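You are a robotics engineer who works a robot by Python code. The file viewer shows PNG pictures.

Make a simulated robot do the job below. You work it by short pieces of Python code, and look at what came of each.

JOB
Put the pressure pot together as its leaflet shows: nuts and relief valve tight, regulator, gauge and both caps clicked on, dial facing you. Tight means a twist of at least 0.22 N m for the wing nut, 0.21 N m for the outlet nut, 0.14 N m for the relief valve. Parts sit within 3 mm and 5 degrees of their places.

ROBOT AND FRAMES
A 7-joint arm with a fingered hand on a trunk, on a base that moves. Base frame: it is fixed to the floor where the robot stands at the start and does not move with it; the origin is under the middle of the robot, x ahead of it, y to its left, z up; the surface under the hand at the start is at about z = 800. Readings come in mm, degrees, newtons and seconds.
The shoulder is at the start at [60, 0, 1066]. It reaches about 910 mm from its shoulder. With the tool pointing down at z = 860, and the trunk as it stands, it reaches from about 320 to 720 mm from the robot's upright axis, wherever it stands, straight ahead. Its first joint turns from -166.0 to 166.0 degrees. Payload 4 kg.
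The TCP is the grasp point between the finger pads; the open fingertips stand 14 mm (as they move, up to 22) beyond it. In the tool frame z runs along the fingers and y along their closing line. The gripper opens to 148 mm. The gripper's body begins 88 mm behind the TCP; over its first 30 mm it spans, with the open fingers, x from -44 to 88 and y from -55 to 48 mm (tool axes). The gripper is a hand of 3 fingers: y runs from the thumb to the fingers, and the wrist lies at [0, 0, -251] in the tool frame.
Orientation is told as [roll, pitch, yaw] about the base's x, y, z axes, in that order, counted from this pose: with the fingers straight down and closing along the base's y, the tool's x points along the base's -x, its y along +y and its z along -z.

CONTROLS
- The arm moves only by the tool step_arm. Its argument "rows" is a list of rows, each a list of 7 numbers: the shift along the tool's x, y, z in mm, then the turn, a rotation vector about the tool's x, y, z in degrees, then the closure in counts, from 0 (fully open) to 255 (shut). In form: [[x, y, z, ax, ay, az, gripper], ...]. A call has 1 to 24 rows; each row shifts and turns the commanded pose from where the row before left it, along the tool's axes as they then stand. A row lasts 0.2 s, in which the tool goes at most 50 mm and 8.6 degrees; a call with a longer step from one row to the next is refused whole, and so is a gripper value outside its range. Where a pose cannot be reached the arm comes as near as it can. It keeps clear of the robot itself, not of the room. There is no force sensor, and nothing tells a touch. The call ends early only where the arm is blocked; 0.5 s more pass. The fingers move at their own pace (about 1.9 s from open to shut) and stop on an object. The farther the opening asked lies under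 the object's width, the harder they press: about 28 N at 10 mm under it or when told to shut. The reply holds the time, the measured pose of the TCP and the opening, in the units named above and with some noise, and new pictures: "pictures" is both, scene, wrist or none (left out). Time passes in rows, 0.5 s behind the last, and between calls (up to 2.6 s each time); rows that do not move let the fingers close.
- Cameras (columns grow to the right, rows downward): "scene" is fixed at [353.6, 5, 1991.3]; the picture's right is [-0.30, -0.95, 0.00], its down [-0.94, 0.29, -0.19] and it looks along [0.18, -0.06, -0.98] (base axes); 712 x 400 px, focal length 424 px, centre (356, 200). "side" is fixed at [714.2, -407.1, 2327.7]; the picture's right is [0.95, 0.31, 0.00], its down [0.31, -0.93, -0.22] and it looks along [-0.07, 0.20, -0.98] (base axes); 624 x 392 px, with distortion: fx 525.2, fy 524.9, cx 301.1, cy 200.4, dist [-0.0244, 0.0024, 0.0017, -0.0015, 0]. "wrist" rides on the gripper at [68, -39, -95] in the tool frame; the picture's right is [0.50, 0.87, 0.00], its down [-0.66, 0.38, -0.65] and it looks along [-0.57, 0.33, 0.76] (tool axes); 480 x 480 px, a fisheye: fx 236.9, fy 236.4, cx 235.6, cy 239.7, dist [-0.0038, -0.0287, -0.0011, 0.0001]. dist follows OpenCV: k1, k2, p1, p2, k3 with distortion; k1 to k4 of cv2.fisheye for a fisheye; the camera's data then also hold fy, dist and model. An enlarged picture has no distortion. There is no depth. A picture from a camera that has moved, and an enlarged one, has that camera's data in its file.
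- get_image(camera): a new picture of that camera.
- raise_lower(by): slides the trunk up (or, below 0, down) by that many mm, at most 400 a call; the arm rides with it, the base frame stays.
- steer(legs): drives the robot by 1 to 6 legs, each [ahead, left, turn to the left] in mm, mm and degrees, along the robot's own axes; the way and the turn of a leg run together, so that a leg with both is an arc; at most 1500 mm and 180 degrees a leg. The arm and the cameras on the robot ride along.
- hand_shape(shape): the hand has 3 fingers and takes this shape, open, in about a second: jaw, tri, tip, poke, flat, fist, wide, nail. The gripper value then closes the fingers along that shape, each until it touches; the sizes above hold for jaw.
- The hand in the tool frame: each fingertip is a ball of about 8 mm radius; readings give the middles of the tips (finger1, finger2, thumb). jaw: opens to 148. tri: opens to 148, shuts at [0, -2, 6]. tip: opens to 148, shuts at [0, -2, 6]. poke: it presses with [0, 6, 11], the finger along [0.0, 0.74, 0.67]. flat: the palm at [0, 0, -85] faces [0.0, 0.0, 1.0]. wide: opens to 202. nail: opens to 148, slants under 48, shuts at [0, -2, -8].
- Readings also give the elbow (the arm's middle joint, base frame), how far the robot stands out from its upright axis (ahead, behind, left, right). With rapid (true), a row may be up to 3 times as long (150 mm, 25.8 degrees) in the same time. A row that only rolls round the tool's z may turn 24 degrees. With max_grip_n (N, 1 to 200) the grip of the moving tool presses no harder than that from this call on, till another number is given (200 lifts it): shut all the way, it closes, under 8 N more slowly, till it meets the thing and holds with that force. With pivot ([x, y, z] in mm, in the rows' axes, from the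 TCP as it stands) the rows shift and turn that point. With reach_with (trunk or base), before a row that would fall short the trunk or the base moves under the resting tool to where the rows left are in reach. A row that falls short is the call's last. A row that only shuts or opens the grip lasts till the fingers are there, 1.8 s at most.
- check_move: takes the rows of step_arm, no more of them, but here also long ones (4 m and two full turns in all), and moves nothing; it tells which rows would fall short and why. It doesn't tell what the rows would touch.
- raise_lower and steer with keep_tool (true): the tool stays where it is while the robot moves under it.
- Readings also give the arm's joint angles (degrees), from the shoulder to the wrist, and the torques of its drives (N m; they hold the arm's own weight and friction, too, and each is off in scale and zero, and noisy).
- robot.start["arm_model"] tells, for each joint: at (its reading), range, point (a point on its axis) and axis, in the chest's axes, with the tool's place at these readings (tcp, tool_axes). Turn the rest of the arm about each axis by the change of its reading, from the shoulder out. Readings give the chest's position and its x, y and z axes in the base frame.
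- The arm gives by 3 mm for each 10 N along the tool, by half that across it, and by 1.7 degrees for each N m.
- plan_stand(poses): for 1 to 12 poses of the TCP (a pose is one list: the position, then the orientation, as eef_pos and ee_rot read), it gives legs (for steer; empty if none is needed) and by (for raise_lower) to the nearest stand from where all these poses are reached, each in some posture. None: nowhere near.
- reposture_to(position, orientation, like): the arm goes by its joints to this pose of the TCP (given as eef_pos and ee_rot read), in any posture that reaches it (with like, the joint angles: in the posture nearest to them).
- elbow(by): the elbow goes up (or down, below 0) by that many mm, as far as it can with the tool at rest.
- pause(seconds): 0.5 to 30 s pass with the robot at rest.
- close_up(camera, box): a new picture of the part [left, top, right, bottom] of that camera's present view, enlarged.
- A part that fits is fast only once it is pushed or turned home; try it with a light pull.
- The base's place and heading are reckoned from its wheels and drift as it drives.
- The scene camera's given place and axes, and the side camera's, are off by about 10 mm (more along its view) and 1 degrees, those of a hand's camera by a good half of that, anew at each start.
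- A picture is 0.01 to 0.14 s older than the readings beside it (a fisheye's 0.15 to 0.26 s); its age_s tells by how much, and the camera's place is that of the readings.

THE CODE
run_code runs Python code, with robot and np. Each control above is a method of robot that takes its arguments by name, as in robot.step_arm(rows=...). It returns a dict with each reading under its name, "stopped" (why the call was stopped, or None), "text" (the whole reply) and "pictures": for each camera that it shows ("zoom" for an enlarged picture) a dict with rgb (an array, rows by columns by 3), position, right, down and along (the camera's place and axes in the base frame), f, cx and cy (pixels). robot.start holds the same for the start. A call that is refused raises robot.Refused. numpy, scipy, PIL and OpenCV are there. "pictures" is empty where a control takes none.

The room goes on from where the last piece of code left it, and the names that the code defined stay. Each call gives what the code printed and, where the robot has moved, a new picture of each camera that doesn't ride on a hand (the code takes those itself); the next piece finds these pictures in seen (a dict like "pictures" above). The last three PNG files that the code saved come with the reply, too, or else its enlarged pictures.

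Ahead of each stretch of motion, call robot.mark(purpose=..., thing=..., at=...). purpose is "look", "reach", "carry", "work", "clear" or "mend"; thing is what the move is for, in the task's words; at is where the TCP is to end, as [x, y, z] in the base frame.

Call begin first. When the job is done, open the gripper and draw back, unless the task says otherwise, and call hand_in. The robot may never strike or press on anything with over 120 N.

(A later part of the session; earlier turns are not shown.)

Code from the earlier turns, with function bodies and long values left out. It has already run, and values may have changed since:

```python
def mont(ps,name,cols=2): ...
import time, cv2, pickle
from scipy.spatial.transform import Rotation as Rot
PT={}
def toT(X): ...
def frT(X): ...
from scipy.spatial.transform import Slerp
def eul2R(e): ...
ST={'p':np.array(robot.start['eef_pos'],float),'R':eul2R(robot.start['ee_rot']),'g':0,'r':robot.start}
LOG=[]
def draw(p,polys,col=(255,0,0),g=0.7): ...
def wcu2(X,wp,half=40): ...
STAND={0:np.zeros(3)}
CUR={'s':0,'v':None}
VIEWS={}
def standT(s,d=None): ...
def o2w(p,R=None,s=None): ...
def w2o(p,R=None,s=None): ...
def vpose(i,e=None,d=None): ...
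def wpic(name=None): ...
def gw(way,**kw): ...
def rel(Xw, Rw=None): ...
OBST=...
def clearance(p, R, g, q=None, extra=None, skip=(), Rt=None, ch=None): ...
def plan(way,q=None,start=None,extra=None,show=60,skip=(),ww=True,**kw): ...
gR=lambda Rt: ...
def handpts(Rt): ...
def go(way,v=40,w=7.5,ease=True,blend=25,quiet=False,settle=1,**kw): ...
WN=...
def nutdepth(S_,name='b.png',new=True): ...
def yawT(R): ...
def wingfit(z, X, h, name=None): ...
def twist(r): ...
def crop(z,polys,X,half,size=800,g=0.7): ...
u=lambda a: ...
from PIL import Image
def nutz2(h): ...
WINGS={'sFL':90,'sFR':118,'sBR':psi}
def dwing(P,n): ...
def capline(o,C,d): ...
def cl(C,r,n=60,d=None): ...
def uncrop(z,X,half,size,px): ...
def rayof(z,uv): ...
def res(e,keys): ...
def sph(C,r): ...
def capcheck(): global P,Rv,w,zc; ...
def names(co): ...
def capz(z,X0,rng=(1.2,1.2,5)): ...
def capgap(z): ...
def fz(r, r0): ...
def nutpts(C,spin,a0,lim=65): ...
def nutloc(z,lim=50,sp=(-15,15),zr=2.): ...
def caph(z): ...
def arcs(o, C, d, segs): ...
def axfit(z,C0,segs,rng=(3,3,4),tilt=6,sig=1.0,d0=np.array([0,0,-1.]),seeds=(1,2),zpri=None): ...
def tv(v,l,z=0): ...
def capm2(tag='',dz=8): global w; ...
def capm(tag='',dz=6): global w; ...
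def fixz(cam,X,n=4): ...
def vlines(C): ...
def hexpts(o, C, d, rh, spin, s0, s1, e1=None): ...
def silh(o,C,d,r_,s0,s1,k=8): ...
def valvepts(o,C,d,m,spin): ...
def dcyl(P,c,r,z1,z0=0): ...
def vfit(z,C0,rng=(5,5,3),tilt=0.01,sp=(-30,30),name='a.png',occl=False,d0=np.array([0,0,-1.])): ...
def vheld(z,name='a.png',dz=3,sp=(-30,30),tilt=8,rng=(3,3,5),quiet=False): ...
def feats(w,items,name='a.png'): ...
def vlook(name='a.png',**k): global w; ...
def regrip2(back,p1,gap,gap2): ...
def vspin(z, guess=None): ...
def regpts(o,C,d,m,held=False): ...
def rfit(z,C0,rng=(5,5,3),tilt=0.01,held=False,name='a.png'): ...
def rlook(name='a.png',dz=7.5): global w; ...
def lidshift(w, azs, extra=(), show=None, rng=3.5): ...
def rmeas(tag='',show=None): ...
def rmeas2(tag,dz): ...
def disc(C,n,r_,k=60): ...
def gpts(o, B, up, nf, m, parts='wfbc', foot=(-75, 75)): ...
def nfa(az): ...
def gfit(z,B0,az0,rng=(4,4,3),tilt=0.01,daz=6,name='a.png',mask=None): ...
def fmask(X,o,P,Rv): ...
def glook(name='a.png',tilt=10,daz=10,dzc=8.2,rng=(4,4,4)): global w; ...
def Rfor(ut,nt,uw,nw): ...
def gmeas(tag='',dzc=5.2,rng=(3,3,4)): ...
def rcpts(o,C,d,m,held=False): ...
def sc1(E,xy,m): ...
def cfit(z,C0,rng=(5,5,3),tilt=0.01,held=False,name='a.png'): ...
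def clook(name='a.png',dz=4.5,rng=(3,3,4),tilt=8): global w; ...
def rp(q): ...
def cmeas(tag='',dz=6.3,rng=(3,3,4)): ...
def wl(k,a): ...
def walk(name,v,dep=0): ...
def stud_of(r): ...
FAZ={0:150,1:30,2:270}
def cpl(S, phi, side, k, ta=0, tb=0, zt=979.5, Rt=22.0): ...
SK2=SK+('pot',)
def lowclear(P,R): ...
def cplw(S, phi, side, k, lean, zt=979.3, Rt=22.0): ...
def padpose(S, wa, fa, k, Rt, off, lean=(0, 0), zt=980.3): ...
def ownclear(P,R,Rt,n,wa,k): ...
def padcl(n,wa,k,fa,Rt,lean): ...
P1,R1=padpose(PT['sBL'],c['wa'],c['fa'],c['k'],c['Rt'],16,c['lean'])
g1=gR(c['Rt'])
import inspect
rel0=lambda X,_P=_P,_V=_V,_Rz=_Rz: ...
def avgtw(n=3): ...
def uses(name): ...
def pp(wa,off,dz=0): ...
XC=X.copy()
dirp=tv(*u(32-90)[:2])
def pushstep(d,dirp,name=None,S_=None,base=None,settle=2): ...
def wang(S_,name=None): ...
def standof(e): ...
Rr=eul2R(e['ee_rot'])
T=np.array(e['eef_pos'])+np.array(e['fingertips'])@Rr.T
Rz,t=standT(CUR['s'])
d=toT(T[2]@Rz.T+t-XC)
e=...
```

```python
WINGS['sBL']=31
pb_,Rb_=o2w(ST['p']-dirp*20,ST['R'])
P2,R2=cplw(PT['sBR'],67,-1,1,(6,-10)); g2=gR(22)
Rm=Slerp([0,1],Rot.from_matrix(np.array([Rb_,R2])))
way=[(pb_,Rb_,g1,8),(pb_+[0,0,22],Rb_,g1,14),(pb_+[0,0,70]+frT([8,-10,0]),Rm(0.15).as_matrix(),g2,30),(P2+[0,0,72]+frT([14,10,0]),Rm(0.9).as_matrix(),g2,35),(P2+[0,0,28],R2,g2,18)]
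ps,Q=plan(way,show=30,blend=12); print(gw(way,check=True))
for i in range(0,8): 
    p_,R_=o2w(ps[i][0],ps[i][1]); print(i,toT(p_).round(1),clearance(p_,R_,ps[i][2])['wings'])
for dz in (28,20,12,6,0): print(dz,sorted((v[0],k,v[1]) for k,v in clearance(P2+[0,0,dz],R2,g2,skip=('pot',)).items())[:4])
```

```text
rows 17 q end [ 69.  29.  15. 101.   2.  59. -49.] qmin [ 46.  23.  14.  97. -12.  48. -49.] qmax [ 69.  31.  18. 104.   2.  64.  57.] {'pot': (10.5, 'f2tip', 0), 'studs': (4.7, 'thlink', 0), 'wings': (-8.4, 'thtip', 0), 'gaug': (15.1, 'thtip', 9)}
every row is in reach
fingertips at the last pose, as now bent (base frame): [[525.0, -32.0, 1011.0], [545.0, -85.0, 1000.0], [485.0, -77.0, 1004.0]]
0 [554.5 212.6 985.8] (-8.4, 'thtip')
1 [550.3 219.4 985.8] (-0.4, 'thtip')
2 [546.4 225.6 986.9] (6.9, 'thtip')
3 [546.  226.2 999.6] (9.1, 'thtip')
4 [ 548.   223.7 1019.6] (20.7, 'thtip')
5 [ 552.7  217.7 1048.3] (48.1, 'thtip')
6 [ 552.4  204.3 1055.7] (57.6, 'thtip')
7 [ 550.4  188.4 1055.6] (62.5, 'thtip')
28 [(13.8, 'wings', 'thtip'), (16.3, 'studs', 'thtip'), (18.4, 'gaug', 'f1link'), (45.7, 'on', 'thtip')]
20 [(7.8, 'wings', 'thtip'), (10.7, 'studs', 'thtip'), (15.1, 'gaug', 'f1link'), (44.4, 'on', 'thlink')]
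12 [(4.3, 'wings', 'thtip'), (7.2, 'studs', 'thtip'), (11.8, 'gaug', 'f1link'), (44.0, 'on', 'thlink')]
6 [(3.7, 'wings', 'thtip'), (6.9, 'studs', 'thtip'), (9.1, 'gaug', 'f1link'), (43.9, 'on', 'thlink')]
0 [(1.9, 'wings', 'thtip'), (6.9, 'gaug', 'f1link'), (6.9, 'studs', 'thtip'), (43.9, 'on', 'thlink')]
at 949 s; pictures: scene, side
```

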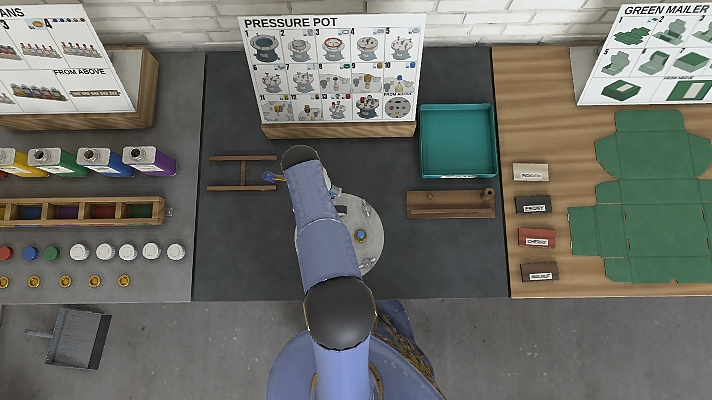

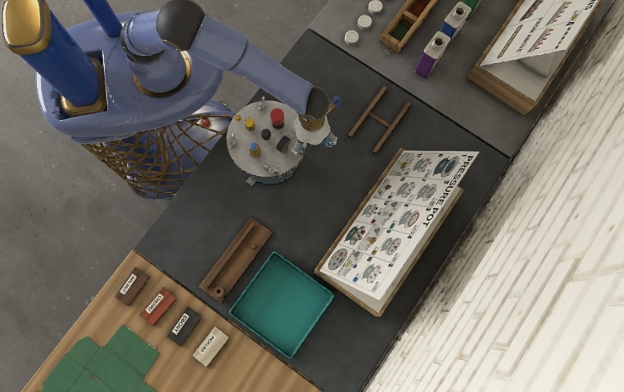

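```python
P2,R2=cplw(PT['sBR'],73,-1,1,(6,-10))
print(sorted((v[0],k,v[1]) for k,v in clearance(P2,R2,g2,skip=('pot',)).items())[:4])
Rm=Slerp([0,1],Rot.from_matrix(np.array([Rb_,R2])))
way=[(pb_,Rb_,g1,8),(pb_+[0,0,22],Rb_,g1,14),(pb_+[0,0,72]+frT([8,-10,0]),Rm(0.15).as_matrix(),g2,30),(P2+[0,0,75]+frT([14,10,0]),Rm(0.9).as_matrix(),g2,35),(P2+[0,0,28],R2,g2,18)]
robot.mark(purpose='mend',thing='wing nut',at=[float(x) for x in w2o(P2)])
r=gw(way,settle=2,blend=12)
w=wpic('a.png')
X,h=nutdepth(PT['sBR'],'b.png',new=False)
z=wcu2(PT['sBR']-[0,0,10],CUR['w'],42); print(wingfit(z,X,h,'c.png'))
```

```text
[(1.8, 'wings', 'thtip'), (5.2, 'gaug', 'f1link'), (6.8, 'studs', 'thtip'), (46.2, 'on', 'thlink')]
t 953.1 pos [519.7, -63.6, 1010.7] rot [2.2, 11.3, -63.6] err [-0.09  0.5  -0.53] [-0.21  0.19 -0.27] gap 27.7 q [85.9, 33.0, 37.9, 101.4, -12.1, 59.4, -42.4] tau [-0.03, -11.79, 2.8, -5.85, 0.22, 0.25, 0.03] chest [74.7, 80.7, 1152.4]  
stud in view [ 0.84  1.29 -0.25] stands out 9.37 gap to washer -0.17
14.0
at 953 s; pictures: scene, side, a.png, b.png, c.png
```

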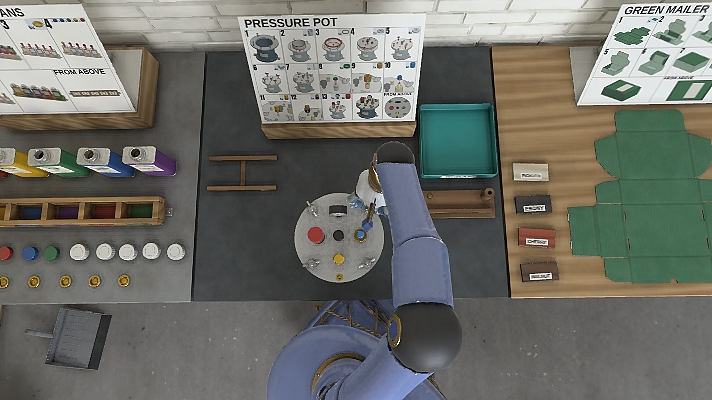

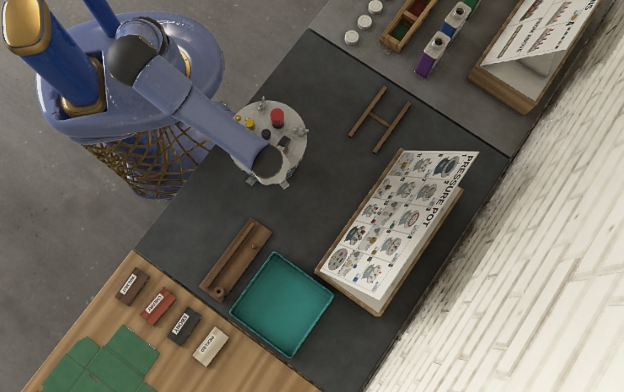

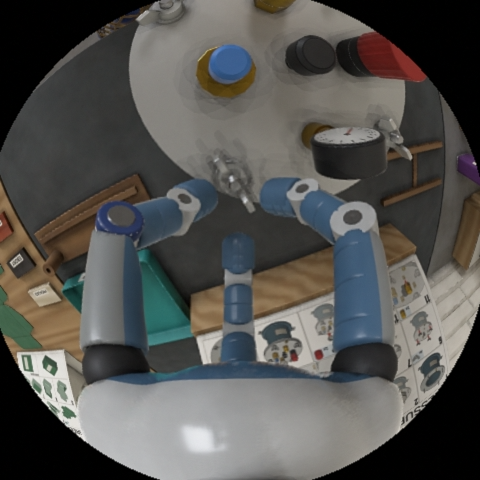

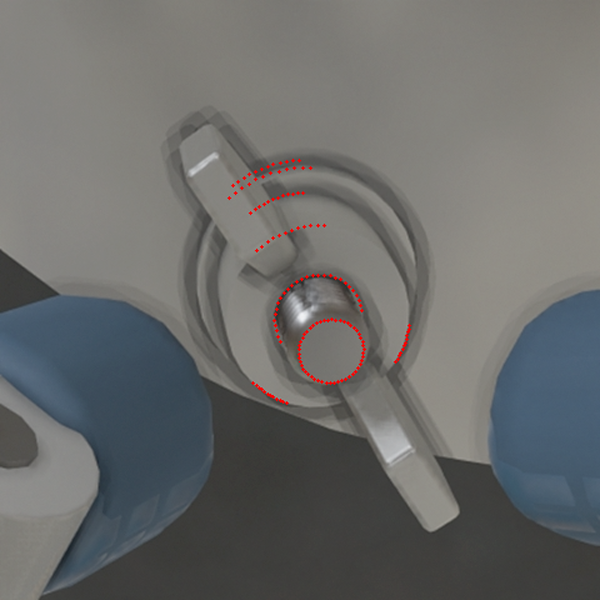

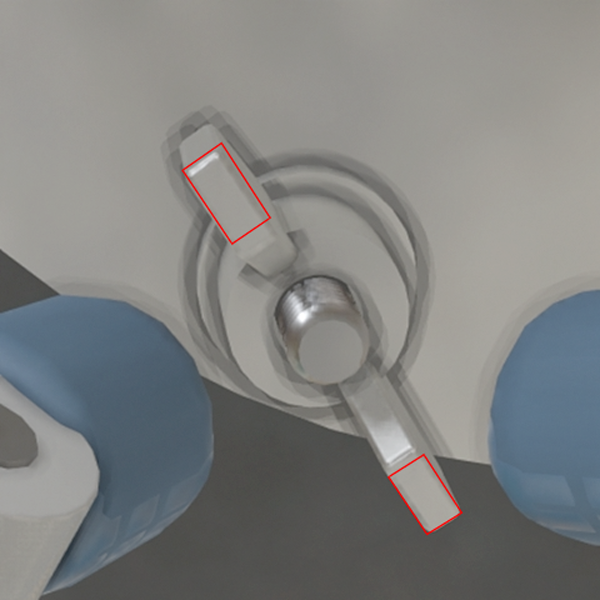

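```python
XC=X.copy(); AX=rel(XC); V0=CUR['v']; _P,_R=vpose(V0); _V=VIEWS[V0]
def mkrel(V0):
    P,R=vpose(V0); V=VIEWS[V0]; Rz=standT(CUR['s'])[0]; c0,c1=V['cmd'][0].copy(),V['cmd'][1].copy()
    return (lambda X:c0+Rz.T@(np.array(X)-P)),(lambda Rw:c1@R.T@Rw)
relP,relO=mkrel(V0)
def cp_(phi):
    P,R=cplw(XC,phi,-1,1,(6,-10),zt=979.3+(XC[2]-985.5)); return relP(P),relO(R)
p,R=cp_(73); p2,R2_=cp_(52)
r=go([(p,R,g2,14),(p2,R2_,g2,14)],settle=1,blend=4); rb=ST['r']; t0_=twist(rb); print('base',t0_)
def cstep(phi,name=None):
    p,R=cp_(phi); r=go([(p,R,g2,14)],w=4,settle=2,quiet=True); t=twist(r)
    print('phi',phi,'twist',round(t[0]-t0_[0],3),'tau7',r['joint torques'][6],'F',(t[1]-t0_[1]).round(1),'tips',r['fingertips']); return wang(XC,name)
cstep(40,'a.png'); cstep(32,'b.png')
```

```text
t 954.7 pos [517.5, -67.2, 983.6] rot [-1.7, 11.6, -84.7] err [ 0.09 -1.06  0.48] [-0.11  0.06 -0.3 ] gap 27.7 q [81.4, 34.0, 30.8, 103.0, -9.3, 54.8, -24.9] tau [0.75, -12.14, 2.73, -5.77, 0.17, 0.18, -0.06] chest [74.5, 80.7, 1152.4]  
base (np.float64(-0.045203935796970886), array([-0.33,  1.15]))
phi 40 twist 0.045 tau7 -0.01 F [0.1 1.2] tips [[19.4, 10.2, 6.2], [-18.9, 11.1, 6.0], [0.3, -21.5, 5.7]]
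stud [-0.8 -2.2 -0.5] wing 13.0
phi 32 twist 0.212 tau7 0.16 F [0.1 4.9] tips [[21.7, 10.3, 7.0], [-18.9, 11.1, 6.0], [-0.1, -20.1, 6.4]]
stud [-0.6 -2.9 -0.6] wing 12.0
at 957 s; pictures: scene, side, a.png, b.png
```

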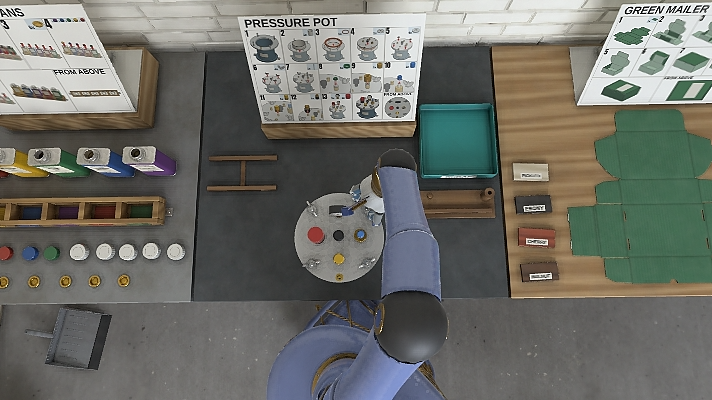

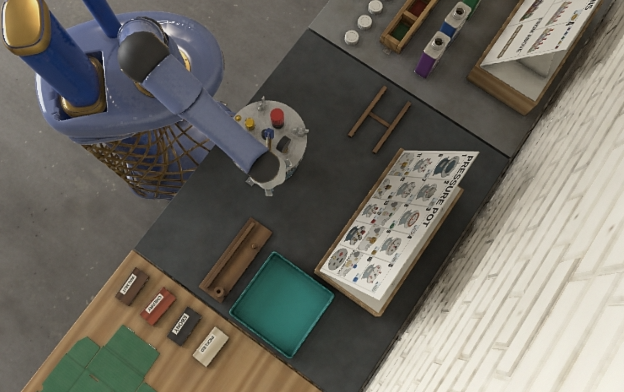

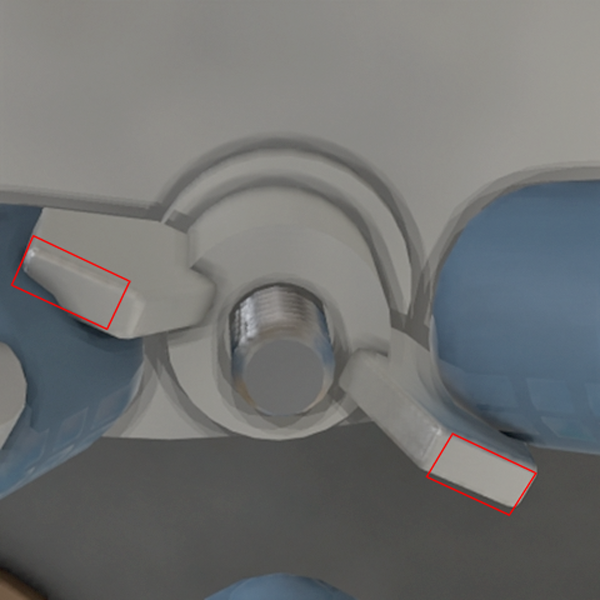

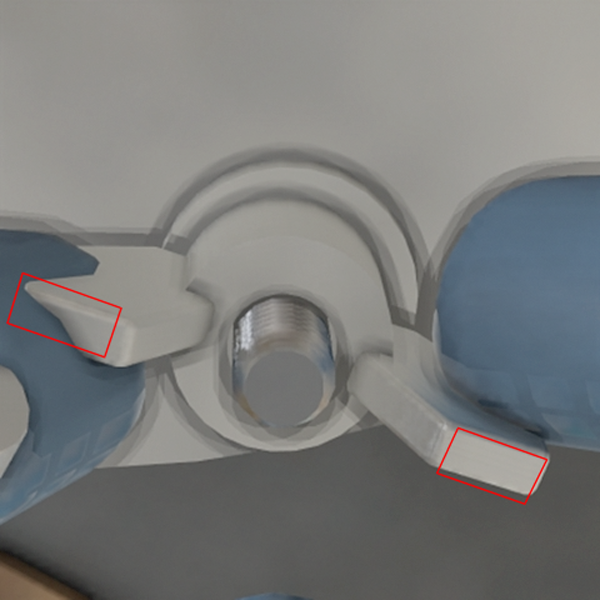

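```python
cstep(26,'a.png'); cstep(20,'b.png')
```

```text
phi 26 twist 0.374 tau7 0.34 F [1.8 5.6] tips [[21.2, 9.4, 5.7], [-18.9, 11.1, 6.0], [-0.4, -21.9, 6.3]]
stud [-0.4 -2.4 -0.9] wing 6.0
phi 20 twist 0.439 tau7 0.39 F [1.4 5.9] tips [[19.9, 11.3, 5.4], [-18.9, 11.1, 6.0], [-0.4, -21.9, 6.3]]
stud [-1.6 -1.2 -0.8] wing 0.0
at 960 s; pictures: scene, side, a.png, b.png
```

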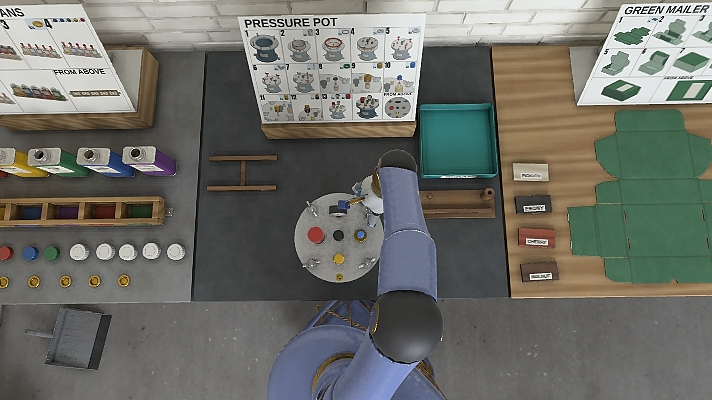

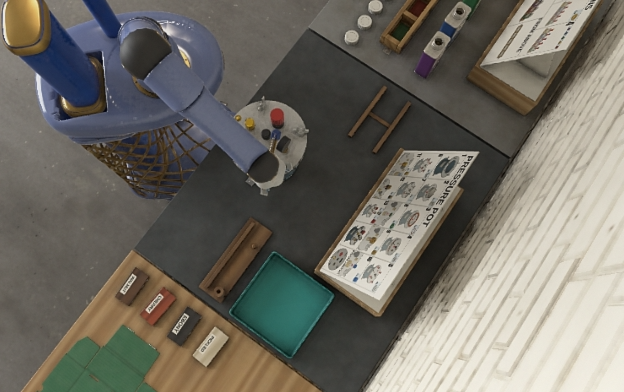

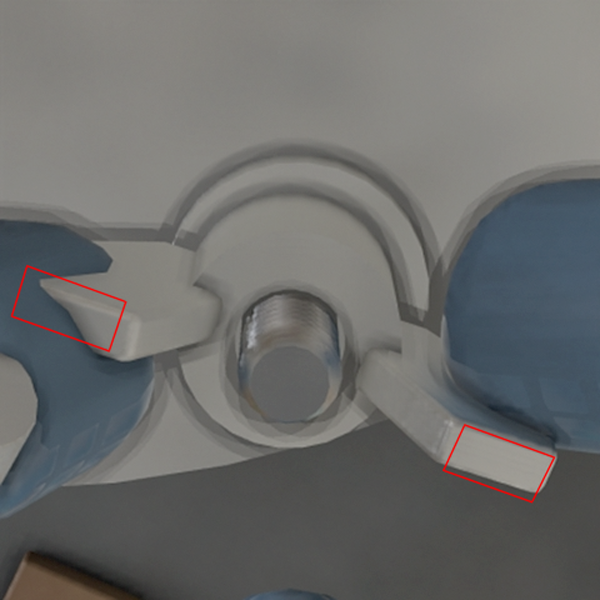

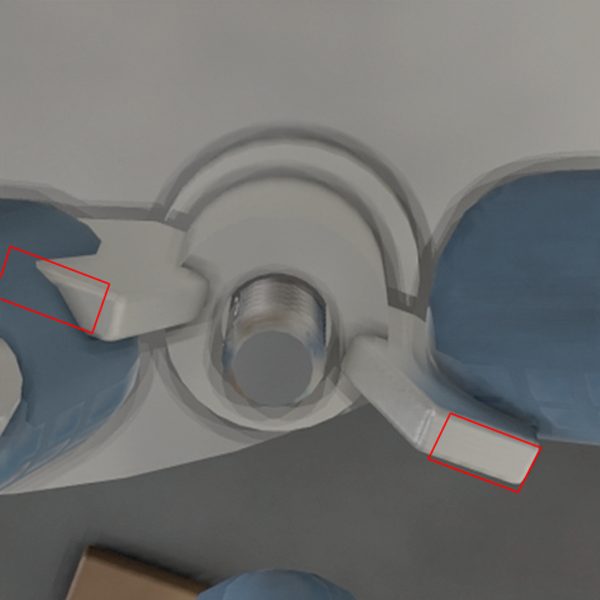

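```python
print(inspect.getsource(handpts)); 
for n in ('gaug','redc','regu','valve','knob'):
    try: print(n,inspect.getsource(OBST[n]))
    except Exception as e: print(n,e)
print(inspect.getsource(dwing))
H,nm=handpts(22.); 
for h_,n_ in zip(H,nm):
    if n_.startswith('th'): print(n_,h_.round(1))
```

```text
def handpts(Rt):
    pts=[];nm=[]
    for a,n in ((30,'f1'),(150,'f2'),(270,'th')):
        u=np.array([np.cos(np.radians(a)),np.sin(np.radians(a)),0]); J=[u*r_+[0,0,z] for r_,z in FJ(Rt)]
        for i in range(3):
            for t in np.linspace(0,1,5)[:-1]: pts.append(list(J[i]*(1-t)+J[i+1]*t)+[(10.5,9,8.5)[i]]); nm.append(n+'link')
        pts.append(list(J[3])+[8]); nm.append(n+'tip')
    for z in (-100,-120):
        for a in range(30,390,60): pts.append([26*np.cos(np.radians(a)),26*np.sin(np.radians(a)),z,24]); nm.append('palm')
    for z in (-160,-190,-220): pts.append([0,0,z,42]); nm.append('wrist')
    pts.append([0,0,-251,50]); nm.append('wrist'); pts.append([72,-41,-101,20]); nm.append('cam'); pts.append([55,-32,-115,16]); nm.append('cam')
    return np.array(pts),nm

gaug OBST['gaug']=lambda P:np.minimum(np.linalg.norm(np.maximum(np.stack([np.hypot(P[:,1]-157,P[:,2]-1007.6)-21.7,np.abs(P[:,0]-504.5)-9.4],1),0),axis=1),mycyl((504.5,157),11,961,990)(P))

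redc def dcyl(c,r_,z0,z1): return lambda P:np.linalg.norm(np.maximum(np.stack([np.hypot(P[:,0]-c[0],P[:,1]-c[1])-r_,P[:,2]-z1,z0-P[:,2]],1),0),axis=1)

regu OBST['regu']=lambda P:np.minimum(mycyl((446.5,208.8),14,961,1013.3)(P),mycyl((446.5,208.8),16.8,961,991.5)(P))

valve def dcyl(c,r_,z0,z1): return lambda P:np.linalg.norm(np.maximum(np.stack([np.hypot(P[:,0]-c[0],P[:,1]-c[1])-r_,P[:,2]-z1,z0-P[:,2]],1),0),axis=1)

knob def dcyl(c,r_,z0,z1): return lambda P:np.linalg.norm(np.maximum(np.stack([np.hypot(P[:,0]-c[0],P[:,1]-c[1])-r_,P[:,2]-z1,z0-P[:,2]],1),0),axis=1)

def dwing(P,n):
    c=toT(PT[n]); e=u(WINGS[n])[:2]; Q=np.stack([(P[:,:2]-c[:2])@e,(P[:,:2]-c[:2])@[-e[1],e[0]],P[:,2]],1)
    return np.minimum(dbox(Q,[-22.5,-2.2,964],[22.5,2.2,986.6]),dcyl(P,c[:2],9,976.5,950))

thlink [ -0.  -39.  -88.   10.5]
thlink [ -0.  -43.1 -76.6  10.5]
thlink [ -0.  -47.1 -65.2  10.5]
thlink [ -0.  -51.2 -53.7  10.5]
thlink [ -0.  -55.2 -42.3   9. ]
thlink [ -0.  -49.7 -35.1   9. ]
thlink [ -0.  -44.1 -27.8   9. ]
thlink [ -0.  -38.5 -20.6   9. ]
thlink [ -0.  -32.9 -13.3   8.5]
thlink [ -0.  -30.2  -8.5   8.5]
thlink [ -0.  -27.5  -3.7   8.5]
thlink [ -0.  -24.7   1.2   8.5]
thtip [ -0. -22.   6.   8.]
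at 960 s; pictures: none, as the robot has not moved
```

```python
OB=[k for k in OBST if k in ('gaug','redc','regu','valve','knob','cap','on','tube')]
HP={Rt_:handpts(Rt_) for Rt_ in (22.,)}
H22,NM22=HP[22.]; TIPI=[i for i,n in enumerate(NM22) if n.endswith('tip')]
def evalc(n,phi,side,k,lean,zt=979.3,dzs=(0,)):
    P,R=cplw(PT[n],phi,side,k,lean,zt=zt); X=toT(H22[:,:3]@R.T+P); best=(99,'')
    for dz in dzs:
        for o in OB:
            d=OBST[o](X+[0,0,dz])-H22[:,3]
            if d.min()<best[0]: best=(d.min(),o+':'+NM22[d.argmin()])
    low=(dcyl(X,np.array([447,156.6]),110,961.3,938)-H22[:,3]).min()
    zs=[X[TIPI[j],2] for j in range(3) if j!=k]
    return best,low,zs
def bestlean(n,phi,side,k,dzs=(0,),dzmax=3.6):
    out=[]
    for lv in np.arange(-24,25,2.):
        for ll in np.arange(-24,25,2.):
            al=np.array([lv,ll,0])@u(phi)
            if abs(19*np.sin(np.radians(al)))>dzmax: continue
            b,low,zs=evalc(n,phi,side,k,(lv,ll),dzs=dzs)
            if low<2.5: continue
            out.append((round(min(b[0],7)-0.05*np.hypot(lv,ll),1),round(b[0],1),b[1],(lv,ll),round(low,1),np.round(zs,1).tolist()))
    return max(out) if out else None
for n,wa in (('sBL',31),('sFL',106)):
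    for side in (1,-1):
        for k in (1,2,0):
            print(n,side,k,'yaw',[round((phi+90*side-FAZ[k])%360) for phi in (wa+48,wa+2)])
            for phi in (wa+48,wa+30,wa+15,wa+2):
                print('    ',phi,bestlean(n,phi,side,k,dzs=(0,15,30) if phi==wa+48 else (0,)))
```

```text
sBL 1 1 yaw [139, 93]
     79 (np.float64(6.2), np.float64(7.1), 'gaug:f1link', (np.float64(14.0), np.float64(8.0)), np.float64(6.3), [982.5, 975.6])
     61 (np.float64(6.3), np.float64(7.9), 'gaug:f1link', (np.float64(-4.0), np.float64(14.0)), np.float64(3.8), [982.4, 975.6])
     46 (np.float64(6.5), np.float64(8.2), 'gaug:f1link', (np.float64(4.0), np.float64(10.0)), np.float64(6.7), [982.3, 975.7])
     33 (np.float64(6.9), np.float64(8.4), 'gaug:f1link', (np.float64(-2.0), np.float64(2.0)), np.float64(8.1), [978.8, 979.2])
sBL 1 2 yaw [259, 213]
     79 (np.float64(6.2), np.float64(7.1), 'gaug:f2link', (np.float64(14.0), np.float64(8.0)), np.float64(6.3), [975.6, 982.5])
     61 (np.float64(6.3), np.float64(7.9), 'gaug:f2link', (np.float64(-4.0), np.float64(14.0)), np.float64(3.8), [975.6, 982.4])
     46 (np.float64(6.5), np.float64(8.2), 'gaug:f2link', (np.float64(4.0), np.float64(10.0)), np.float64(6.7), [975.7, 982.3])
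     33 (np.float64(6.9), np.float64(8.4), 'gaug:f2link', (np.float64(-2.0), np.float64(2.0)), np.float64(8.1), [979.2, 978.8])
sBL 1 0 yaw [19, 333]
     79 (np.float64(6.2), np.float64(7.1), 'gaug:thlink', (np.float64(14.0), np.float64(8.0)), np.float64(6.3), [975.6, 982.5])
     61 (np.float64(6.3), np.float64(7.9), 'gaug:thlink', (np.float64(-4.0), np.float64(14.0)), np.float64(3.8), [975.6, 982.4])
     46 (np.float64(6.5), np.float64(8.2), 'gaug:thlink', (np.float64(4.0), np.float64(10.0)), np.float64(6.7), [975.7, 982.3])
     33 (np.float64(6.9), np.float64(8.4), 'gaug:thlink', (np.float64(-2.0), np.float64(2.0)), np.float64(8.1), [979.2, 978.8])
sBL -1 1 yaw [319, 273]
     79 (np.float64(6.5), np.float64(8.3), 'gaug:thlink', (np.float64(4.0), np.float64(10.0)), np.float64(6.2), [975.5, 982.5])
     61 (np.float64(7.0), np.float64(7.9), 'redc:thlink', (np.float64(0.0), np.float64(0.0)), np.float64(9.7), [979.0, 979.0])
     46 (np.float64(6.5), np.float64(7.9), 'redc:thlink', (np.float64(10.0), np.float64(4.0)), np.float64(6.7), [975.8, 982.3])
     33 (np.float64(6.3), np.float64(7.5), 'redc:thlink', (np.float64(14.0), np.float64(-2.0)), np.float64(4.4), [975.5, 982.5])
sBL -1 2 yaw [79, 33]
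     79 (np.float64(6.5), np.float64(8.3), 'gaug:f1link', (np.float64(4.0), np.float64(10.0)), np.float64(6.2), [982.5, 975.5])
     61 (np.float64(7.0), np.float64(7.9), 'redc:f1link', (np.float64(0.0), np.float64(0.0)), np.float64(9.7), [979.0, 979.0])
     46 (np.float64(6.5), np.float64(7.9), 'redc:f1link', (np.float64(10.0), np.float64(4.0)), np.float64(6.7), [982.3, 975.8])
     33 (np.float64(6.3), np.float64(7.5), 'redc:f1link', (np.float64(14.0), np.float64(-2.0)), np.float64(4.4), [982.5, 975.5])
sBL -1 0 yaw [199, 153]
     79 (np.float64(6.5), np.float64(8.3), 'gaug:f2link', (np.float64(4.0), np.float64(10.0)), np.float64(6.2), [982.5, 975.5])
     61 (np.float64(7.0), np.float64(7.9), 'redc:f2link', (np.float64(0.0), np.float64(0.0)), np.float64(9.7), [979.0, 979.0])
     46 (np.float64(6.5), np.float64(7.9), 'redc:f2link', (np.float64(10.0), np.float64(4.0)), np.float64(6.7), [982.3, 975.8])
     33 (np.float64(6.3), np.float64(7.5), 'redc:f2link', (np.float64(14.0), np.float64(-2.0)), np.float64(4.4), [982.5, 975.5])
sFL 1 1 yaw [214, 168]
     154 (np.float64(5.2), np.float64(6.0), 'redc:f1link', (np.float64(-14.0), np.float64(-4.0)), np.float64(4.2), [982.6, 975.4])
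     136 (np.float64(6.4), np.float64(8.1), 'redc:f1link', (np.float64(-12.0), np.float64(2.0)), np.float64(5.8), [982.3, 975.7])
     121 (np.float64(6.9), np.float64(7.8), 'redc:f1link', (np.float64(-2.0), np.float64(-2.0)), np.float64(8.1), [978.8, 979.2])
     108 (np.float64(7.0), np.float64(16.7), 'redc:f1link', (np.float64(0.0), np.float64(0.0)), np.float64(9.7), [979.0, 979.0])
sFL 1 2 yaw [334, 288]
     154 (np.float64(5.2), np.float64(6.0), 'redc:f2link', (np.float64(-14.0), np.float64(-4.0)), np.float64(4.2), [975.4, 982.6])
     136 (np.float64(6.4), np.float64(8.1), 'redc:f2link', (np.float64(-12.0), np.float64(2.0)), np.float64(5.8), [975.7, 982.3])
     121 (np.float64(6.9), np.float64(7.8), 'redc:f2link', (np.float64(-2.0), np.float64(-2.0)), np.float64(8.1), [979.2, 978.8])
     108 (np.float64(7.0), np.float64(16.7), 'redc:f2link', (np.float64(0.0), np.float64(0.0)), np.float64(9.7), [979.0, 979.0])
sFL 1 0 yaw [94, 48]
     154 (np.float64(5.2), np.float64(6.0), 'redc:thlink', (np.float64(-14.0), np.float64(-4.0)), np.float64(4.2), [975.4, 982.6])
     136 (np.float64(6.4), np.float64(8.1), 'redc:thlink', (np.float64(-12.0), np.float64(2.0)), np.float64(5.8), [975.7, 982.3])
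     121 (np.float64(6.9), np.float64(7.8), 'redc:thlink', (np.float64(-2.0), np.float64(-2.0)), np.float64(8.1), [979.2, 978.8])
     108 (np.float64(7.0), np.float64(16.7), 'redc:thlink', (np.float64(0.0), np.float64(0.0)), np.float64(9.7), [979.0, 979.0])
sFL -1 1 yaw [34, 348]
     154 (np.float64(7.0), np.float64(10.0), 'redc:thlink', (np.float64(0.0), np.float64(0.0)), np.float64(9.7), [979.0, 979.0])
     136 (np.float64(7.0), np.float64(15.7), 'valve:thlink', (np.float64(0.0), np.float64(0.0)), np.float64(9.7), [979.0, 979.0])
     121 (np.float64(7.0), np.float64(11.7), 'valve:thlink', (np.float64(0.0), np.float64(0.0)), np.float64(9.7), [979.0, 979.0])
     108 (np.float64(6.9), np.float64(8.3), 'redc:f2link', (np.float64(-2.0), np.float64(2.0)), np.float64(8.9), [978.2, 979.8])
sFL -1 2 yaw [154, 108]
     154 (np.float64(7.0), np.float64(10.0), 'redc:f1link', (np.float64(0.0), np.float64(0.0)), np.float64(9.7), [979.0, 979.0])
     136 (np.float64(7.0), np.float64(15.7), 'valve:f1link', (np.float64(0.0), np.float64(0.0)), np.float64(9.7), [979.0, 979.0])
     121 (np.float64(7.0), np.float64(11.7), 'valve:f1link', (np.float64(0.0), np.float64(0.0)), np.float64(9.7), [979.0, 979.0])
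     108 (np.float64(6.9), np.float64(8.3), 'redc:thlink', (np.float64(-2.0), np.float64(2.0)), np.float64(8.9), [979.8, 978.2])
sFL -1 0 yaw [274, 228]
     154 (np.float64(7.0), np.float64(10.0), 'redc:f2link', (np.float64(0.0), np.float64(0.0)), np.float64(9.7), [979.0, 979.0])
     136 (np.float64(7.0), np.float64(15.7), 'valve:f2link', (np.float64(0.0), np.float64(0.0)), np.float64(9.7), [979.0, 979.0])
     121 (np.float64(7.0), np.float64(11.7), 'valve:f2link', (np.float64(0.0), np.float64(0.0)), np.float64(9.7), [979.0, 979.0])
     108 (np.float64(6.9), np.float64(8.3), 'redc:f1link', (np.float64(-2.0), np.float64(2.0)), np.float64(8.9), [979.8, 978.2])
at 960 s; pictures: none, as the robot has not moved
```

```python
p,R=cp_(54)
robot.mark(purpose='clear',thing='wing nut',at=[float(x) for x in p+[0,0,28]])
r=go([(cp_(37)+(g2,14)),(p,R,g2,14),(p,R,g2,14),(p+[0,0,28],R,g2,14)],settle=2,blend=2)
X,a=wang(XC,'a.png')
zz=fixz('scene',PT['sBL']); mont([crop(zz,[wl('BL',31)],PT['sBL'],35,450),crop(zz,[wl('FL',106)],PT['sFL'],35,450)],'b.png',2)
```

```text
t 962.3 pos [518.8, -65.5, 1010.5] rot [-1.2, 11.8, -82.8] err [ 1.08  0.41 -0.65] [ 0.05 -0.01 -0.46] gap 28.0 q [82.6, 31.5, 32.5, 101.6, -8.0, 58.9, -27.5] tau [0.1, -11.29, 2.53, -6.36, 0.19, 0.29, 0.01] chest [74.2, 81.1, 1152.7]  
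stud [ 1.  -0.4 -1.3] wing 1.0
at 962 s; pictures: scene, side, a.png, b.png
```

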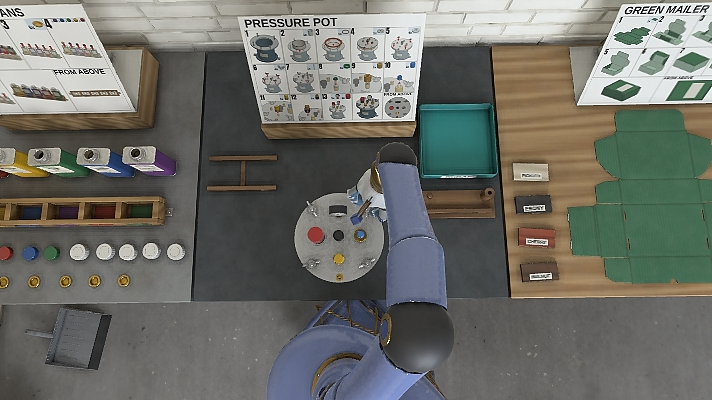

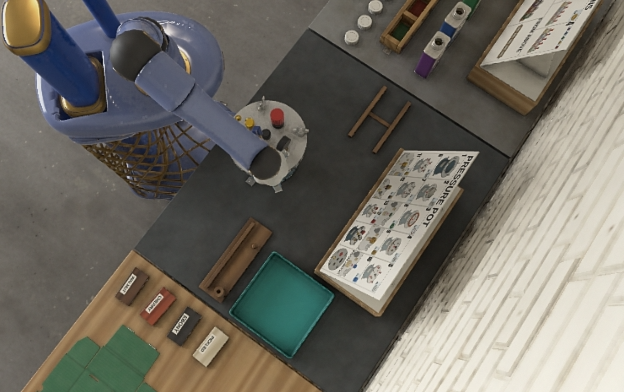

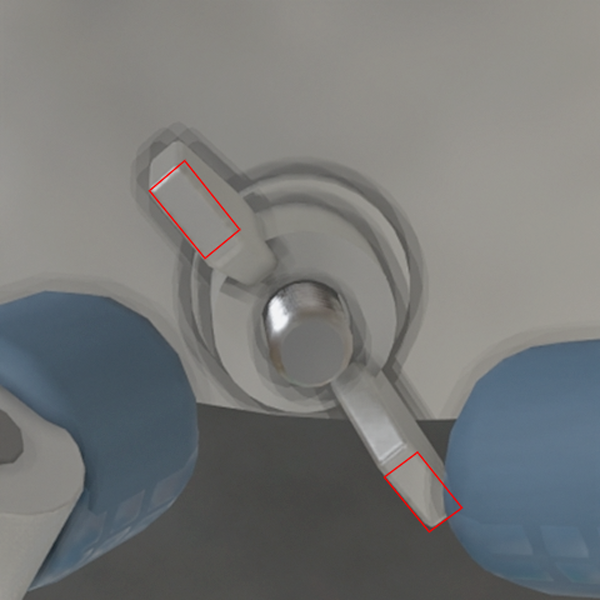

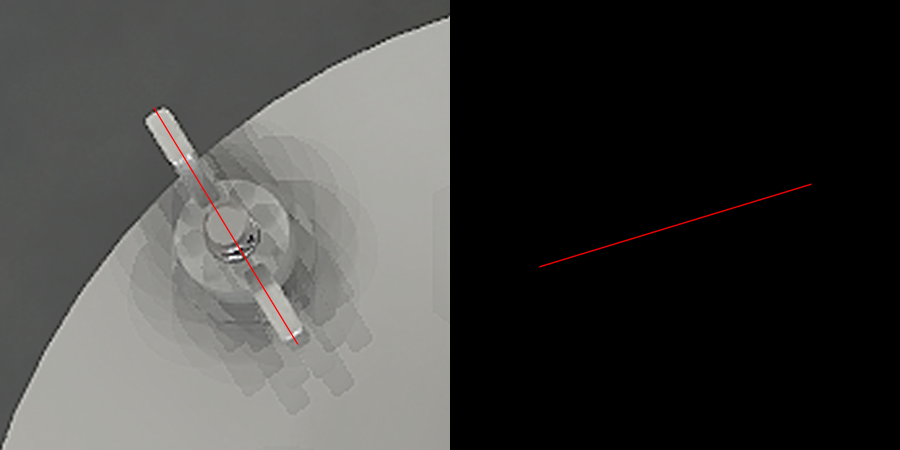

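```python
WINGS['sBR']=1
LS={'sBL':([25,33,46,61,79],[0,0,4,7,14],[0,3,8,9,8],1,2),'sFL':([100,108,121,136,154],[-3,-2,-1,0,0],[3,2,1,0,0],-1,0)}
def leanof(n,phi): L=LS[n]; return (np.interp(phi,L[0],L[1]),np.interp(phi,L[0],L[2]))
for n in LS:
    for phi in np.arange(LS[n][0][-1],LS[n][0][0]-1,-6.): print(n,phi,evalc(n,phi,LS[n][3],LS[n][4],leanof(n,phi)))
P3,R3=cplw(PT['sBL'],79,1,2,leanof('sBL',79)); pc_,Rc_=o2w(ST['p'],ST['R'])
Rm=Slerp([0,1],Rot.from_matrix(np.array([Rc_,R3])))
way=[(pc_+[0,0,46]+frT([16,6,0]),Rm(0.15).as_matrix(),g2,25),(P3+[0,0,75]+frT([10,-8,0]),Rm(0.9).as_matrix(),g2,35),(P3+[0,0,28],R3,g2,18)]
ps,Q=plan(way,show=30,blend=12)
for dz in (28,20,12,6,0): print(dz,sorted((v[0],k,v[1]) for k,v in clearance(P3+[0,0,dz],R3,g2,skip=('pot',)).items())[:4])
X_=toT(H22[TIPI,:3]@R3.T+P3-PT['sBL']); print([(round(x@u(31),1),round(x@u(121),1),round(x[2]+985.5,1)) for x in X_])
```

```text
sBL 79.0 ((np.float64(7.072524950344256), 'gaug:f2link'), np.float64(6.258156403235034), [np.float64(975.558156403235), np.float64(982.4654473508305)])
sBL 73.0 ((np.float64(4.060600270573275), 'gaug:f2link'), np.float64(5.981774823982965), [np.float64(975.2644526698115), np.float64(982.7542342569607)])
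sBL 67.0 ((np.float64(3.1189097590138264), 'gaug:f2link'), np.float64(5.948854384700235), [np.float64(975.173634957693), np.float64(982.8411288093837)])
sBL 61.0 ((np.float64(4.023936118909422), 'gaug:f2link'), np.float64(6.1349034172256705), [np.float64(975.2845650131381), np.float64(982.7272759134233)])
sBL 55.0 ((np.float64(4.689460612143019), 'gaug:f2link'), np.float64(6.492629692142668), [np.float64(975.5748951151915), np.float64(982.4349111064242)])
sBL 49.0 ((np.float64(5.5983412787016285), 'gaug:f2link'), np.float64(6.917547782688416), [np.float64(975.9563184100001), np.float64(982.0517419320647)])
sBL 43.0 ((np.float64(5.822239803355487), 'gaug:f2link'), np.float64(7.683248183690948), [np.float64(976.7082437449446), np.float64(981.2968972913849)])
sBL 37.0 ((np.float64(6.789520705170592), 'gaug:f2link'), np.float64(8.041877584814415), [np.float64(977.7672966750121), np.float64(980.2347229400066)])
sBL 31.0 ((np.float64(9.408472276061921), 'gaug:f2link'), np.float64(8.589707689219154), [np.float64(978.6149828340767), np.float64(979.3854797441788)])
sBL 25.0 ((np.float64(9.915550468830041), 'redc:f2link'), np.float64(9.700000000000045), [np.float64(979.0), np.float64(979.0)])
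sFL 154.0 ((np.float64(10.00114381079915), 'redc:f2link'), np.float64(9.700000000000045), [np.float64(979.0), np.float64(979.0)])
sFL 148.0 ((np.float64(14.691615227467558), 'redc:f2link'), np.float64(9.700000000000045), [np.float64(979.0), np.float64(979.0)])
sFL 142.0 ((np.float64(18.395569154461246), 'valve:f2link'), np.float64(9.700000000000045), [np.float64(979.0), np.float64(979.0)])
sFL 136.0 ((np.float64(15.703161621414718), 'valve:f2link'), np.float64(9.700000000000045), [np.float64(979.0), np.float64(979.0)])
sFL 130.0 ((np.float64(13.967469854201024), 'valve:f2link'), np.float64(9.728410496095762), [np.float64(979.1874030804446), np.float64(978.8126261625899)])
sFL 124.0 ((np.float64(12.951374253841877), 'valve:f2link'), np.float64(9.535294700835554), [np.float64(979.369336980679), np.float64(978.6307799886094)])
sFL 118.0 ((np.float64(12.71758323798889), 'valve:f2link'), np.float64(9.295162883939348), [np.float64(979.5535545613703), np.float64(978.446722276721)])
sFL 112.0 ((np.float64(11.90225252557211), 'redc:f1link'), np.float64(9.050902254409678), [np.float64(979.7326219733894), np.float64(978.2679013877779)])
sFL 106.0 ((np.float64(6.542111760655807), 'redc:f1link'), np.float64(8.801256043640667), [np.float64(979.9254251475236), np.float64(978.0754998900983)])
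sFL 100.0 ((np.float64(0.9117014599996374), 'redc:f1link'), np.float64(8.5462178388088), [np.float64(980.1554299217679), np.float64(977.846214260823)])
rows 10 q end [ 41.  31.  13.  97. -11.  69.  33.] qmin [ 41.  26.  13.  94. -12.  61. -26.] qmax [ 81.  31.  31. 100.  -7.  74.  33.] {'studs': (15.3, 'f1tip', 9), 'wings': (12.8, 'f1tip', 9), 'regu': (18.8, 'thlink', 9), 'gaug': (15.1, 'f2link', 9), 'redc': (13.1, 'thlink', 9)}
28 [(12.8, 'wings', 'f1tip'), (13.1, 'redc', 'thlink'), (15.1, 'gaug', 'f2link'), (15.3, 'studs', 'f1tip')]
20 [(7.0, 'wings', 'f1tip'), (9.8, 'studs', 'f1tip'), (12.4, 'gaug', 'f2link'), (12.4, 'redc', 'thlink')]
12 [(4.0, 'wings', 'f1tip'), (6.8, 'studs', 'f1tip'), (9.3, 'gaug', 'f2link'), (10.9, 'redc', 'thlink')]
6 [(2.9, 'wings', 'f1tip'), (6.7, 'studs', 'f1tip'), (7.8, 'gaug', 'f2link'), (10.5, 'redc', 'thlink')]
0 [(1.7, 'wings', 'f1tip'), (6.7, 'studs', 'f1tip'), (7.1, 'gaug', 'f2link'), (10.1, 'redc', 'thlink')]
[(np.float64(12.2), np.float64(14.2), np.float64(975.5)), (np.float64(-12.3), np.float64(-14.2), np.float64(982.4)), (np.float64(-23.6), np.float64(22.1), np.float64(985.9))]
at 962 s; pictures: none, as the robot has not moved
```

```python
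LS['sBL']=([25,31,37,43,49,55,61,67,73,78],[0,0,0,1,2,1,1,4,9,13],[0,2,5,8,10,12,13,12,10.5,8.5],1,2)
n='sBL'
for phi in np.arange(78,24,-5.): b,low,zs=evalc(n,phi,1,2,leanof(n,phi)); print(phi,round(b[0],1),b[1],round(low,1),np.round(zs,1))
P3,R3=cplw(PT['sBL'],78,1,2,leanof('sBL',78)); Rm=Slerp([0,1],Rot.from_matrix(np.array([Rc_,R3])))
way=[(pc_+[0,0,46]+frT([16,6,0]),Rm(0.15).as_matrix(),g2,25),(P3+[0,0,75]+frT([10,-8,0]),Rm(0.9).as_matrix(),g2,35),(P3+[0,0,28],R3,g2,18)]
ps,Q=plan(way,show=30,blend=12)
robot.mark(purpose='mend',thing='wing nut',at=[float(x) for x in w2o(P3)])
r=gw(way,settle=2,blend=12)
w=wpic('a.png')
X,h=nutdepth(PT['sBL'],'b.png',new=False)
z=wcu2(PT['sBL']-[0,0,10],CUR['w'],42); print(wingfit(z,X,h,'c.png'))
```

```text
78.0 6.5 gaug:f2link 6.1 [975.4 982.6]
73.0 5.1 gaug:f2link 5.6 [974.8 983.2]
68.0 5.7 gaug:f2link 5.6 [974.8 983.2]
63.0 7.0 gaug:f2link 5.8 [975. 983.]
58.0 7.5 gaug:f2link 6.2 [975.3 982.7]
53.0 7.4 gaug:f2link 6.4 [975.8 982.3]
48.0 6.9 gaug:f2link 6.8 [976.2 981.8]
43.0 6.8 gaug:f2link 6.7 [977.  981.1]
38.0 7.1 gaug:f2link 7.3 [977.8 980.2]
33.0 8.5 gaug:f2link 8.3 [978.5 979.5]
28.0 10.8 gaug:f2link 9.2 [978.8 979.2]
rows 10 q end [ 40.  31.  13.  98. -12.  68.  35.] qmin [ 40.  25.  13.  95. -12.  61. -26.] qmax [ 81.  31.  31. 100.  -7.  73.  35.] {'studs': (15.1, 'f1tip', 9), 'wings': (12.5, 'f1tip', 9), 'regu': (18.9, 'thlink', 9), 'gaug': (15.3, 'f2link', 9), 'redc': (13.3, 'thlink', 9)}
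t 964.9 pos [540.5, 76.1, 1014.6] rot [-11.1, -11.2, -117.7] err [ 0.14 -0.07 -0.27] [-0.22  0.13 -0.25] gap 28.0 q [47.8, 32.2, 23.7, 97.4, -17.4, 69.2, 40.1] tau [0.34, -12.46, 1.77, -5.7, 0.0, 0.26, -0.04] chest [74.2, 81.3, 1153.0]  
stud in view [-0.16  1.3   2.03] stands out 6.52 gap to washer 2.68
117.0
at 965 s; pictures: scene, side, a.png, b.png, c.png
```

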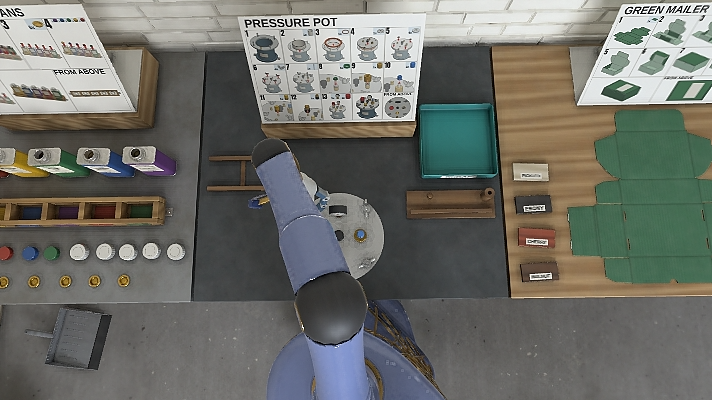

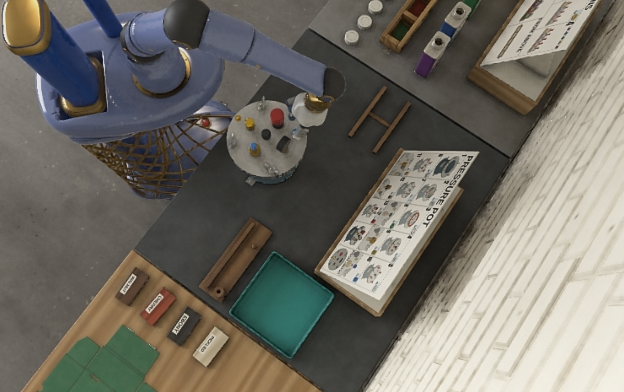

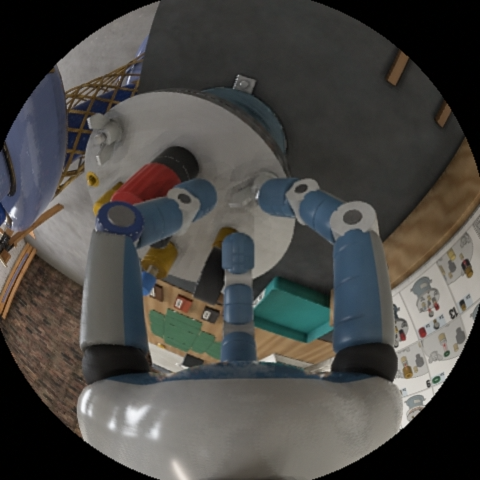

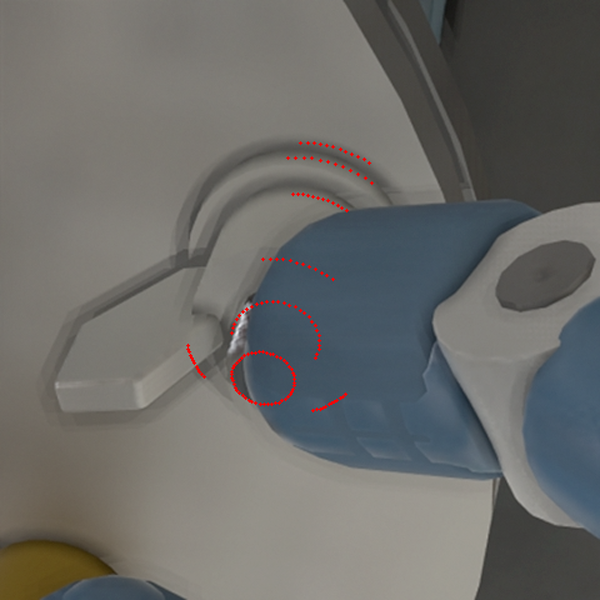

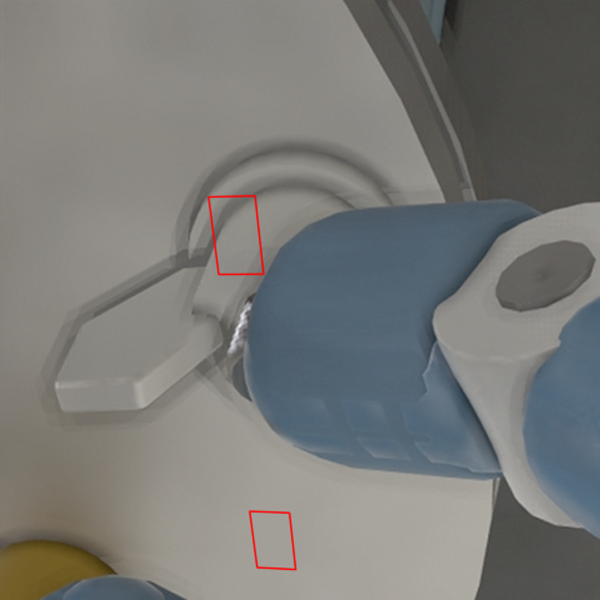

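```python
w=CUR['w']; s=lidshift(w,[0,20,70,95,120],show='a.png'); print(s.round(2))
Xs=PT['sBL']+s; z=wcu2(PT['sBL']-[0,0,10],w,42)
def wingov(z,X,a,name):
    e=frT(u(a)); n_=np.cross([0,0,1],e); C=X+[0,0,1.0]; t=np.radians(np.arange(0,361,6)); cir=lambda r_,dz:X+np.stack([r_*np.cos(t),r_*np.sin(t),0*t+dz],1)
    L=[[C+sg*(e*r_+n_*o) for r_,o in((13,2),(21.5,2),(21.5,-2),(13,-2),(13,2))] for sg in(1,-1)]+[cir(4,0)]
    Image.fromarray(cv2.resize(draw(z,L),(600,600),interpolation=cv2.INTER_CUBIC)).save(name)
wingov(z,Xs,31,'b.png'); print(WN)
```

```text
[-1.01  0.12 -0.26]
[(3, 0, 0, 0, 355), (4.3, 0, 1, -100, 100), (9, 0, 1, -22, 22), (9, -12, 1, -18, 18), (11.5, -21.2, 0, -22, 22), (11.5, -24.2, 0, -18, 18), (9, 0, 1, 115, 140), (9, 0, 1, 220, 245)]
at 965 s; pictures: a.png, b.png
```

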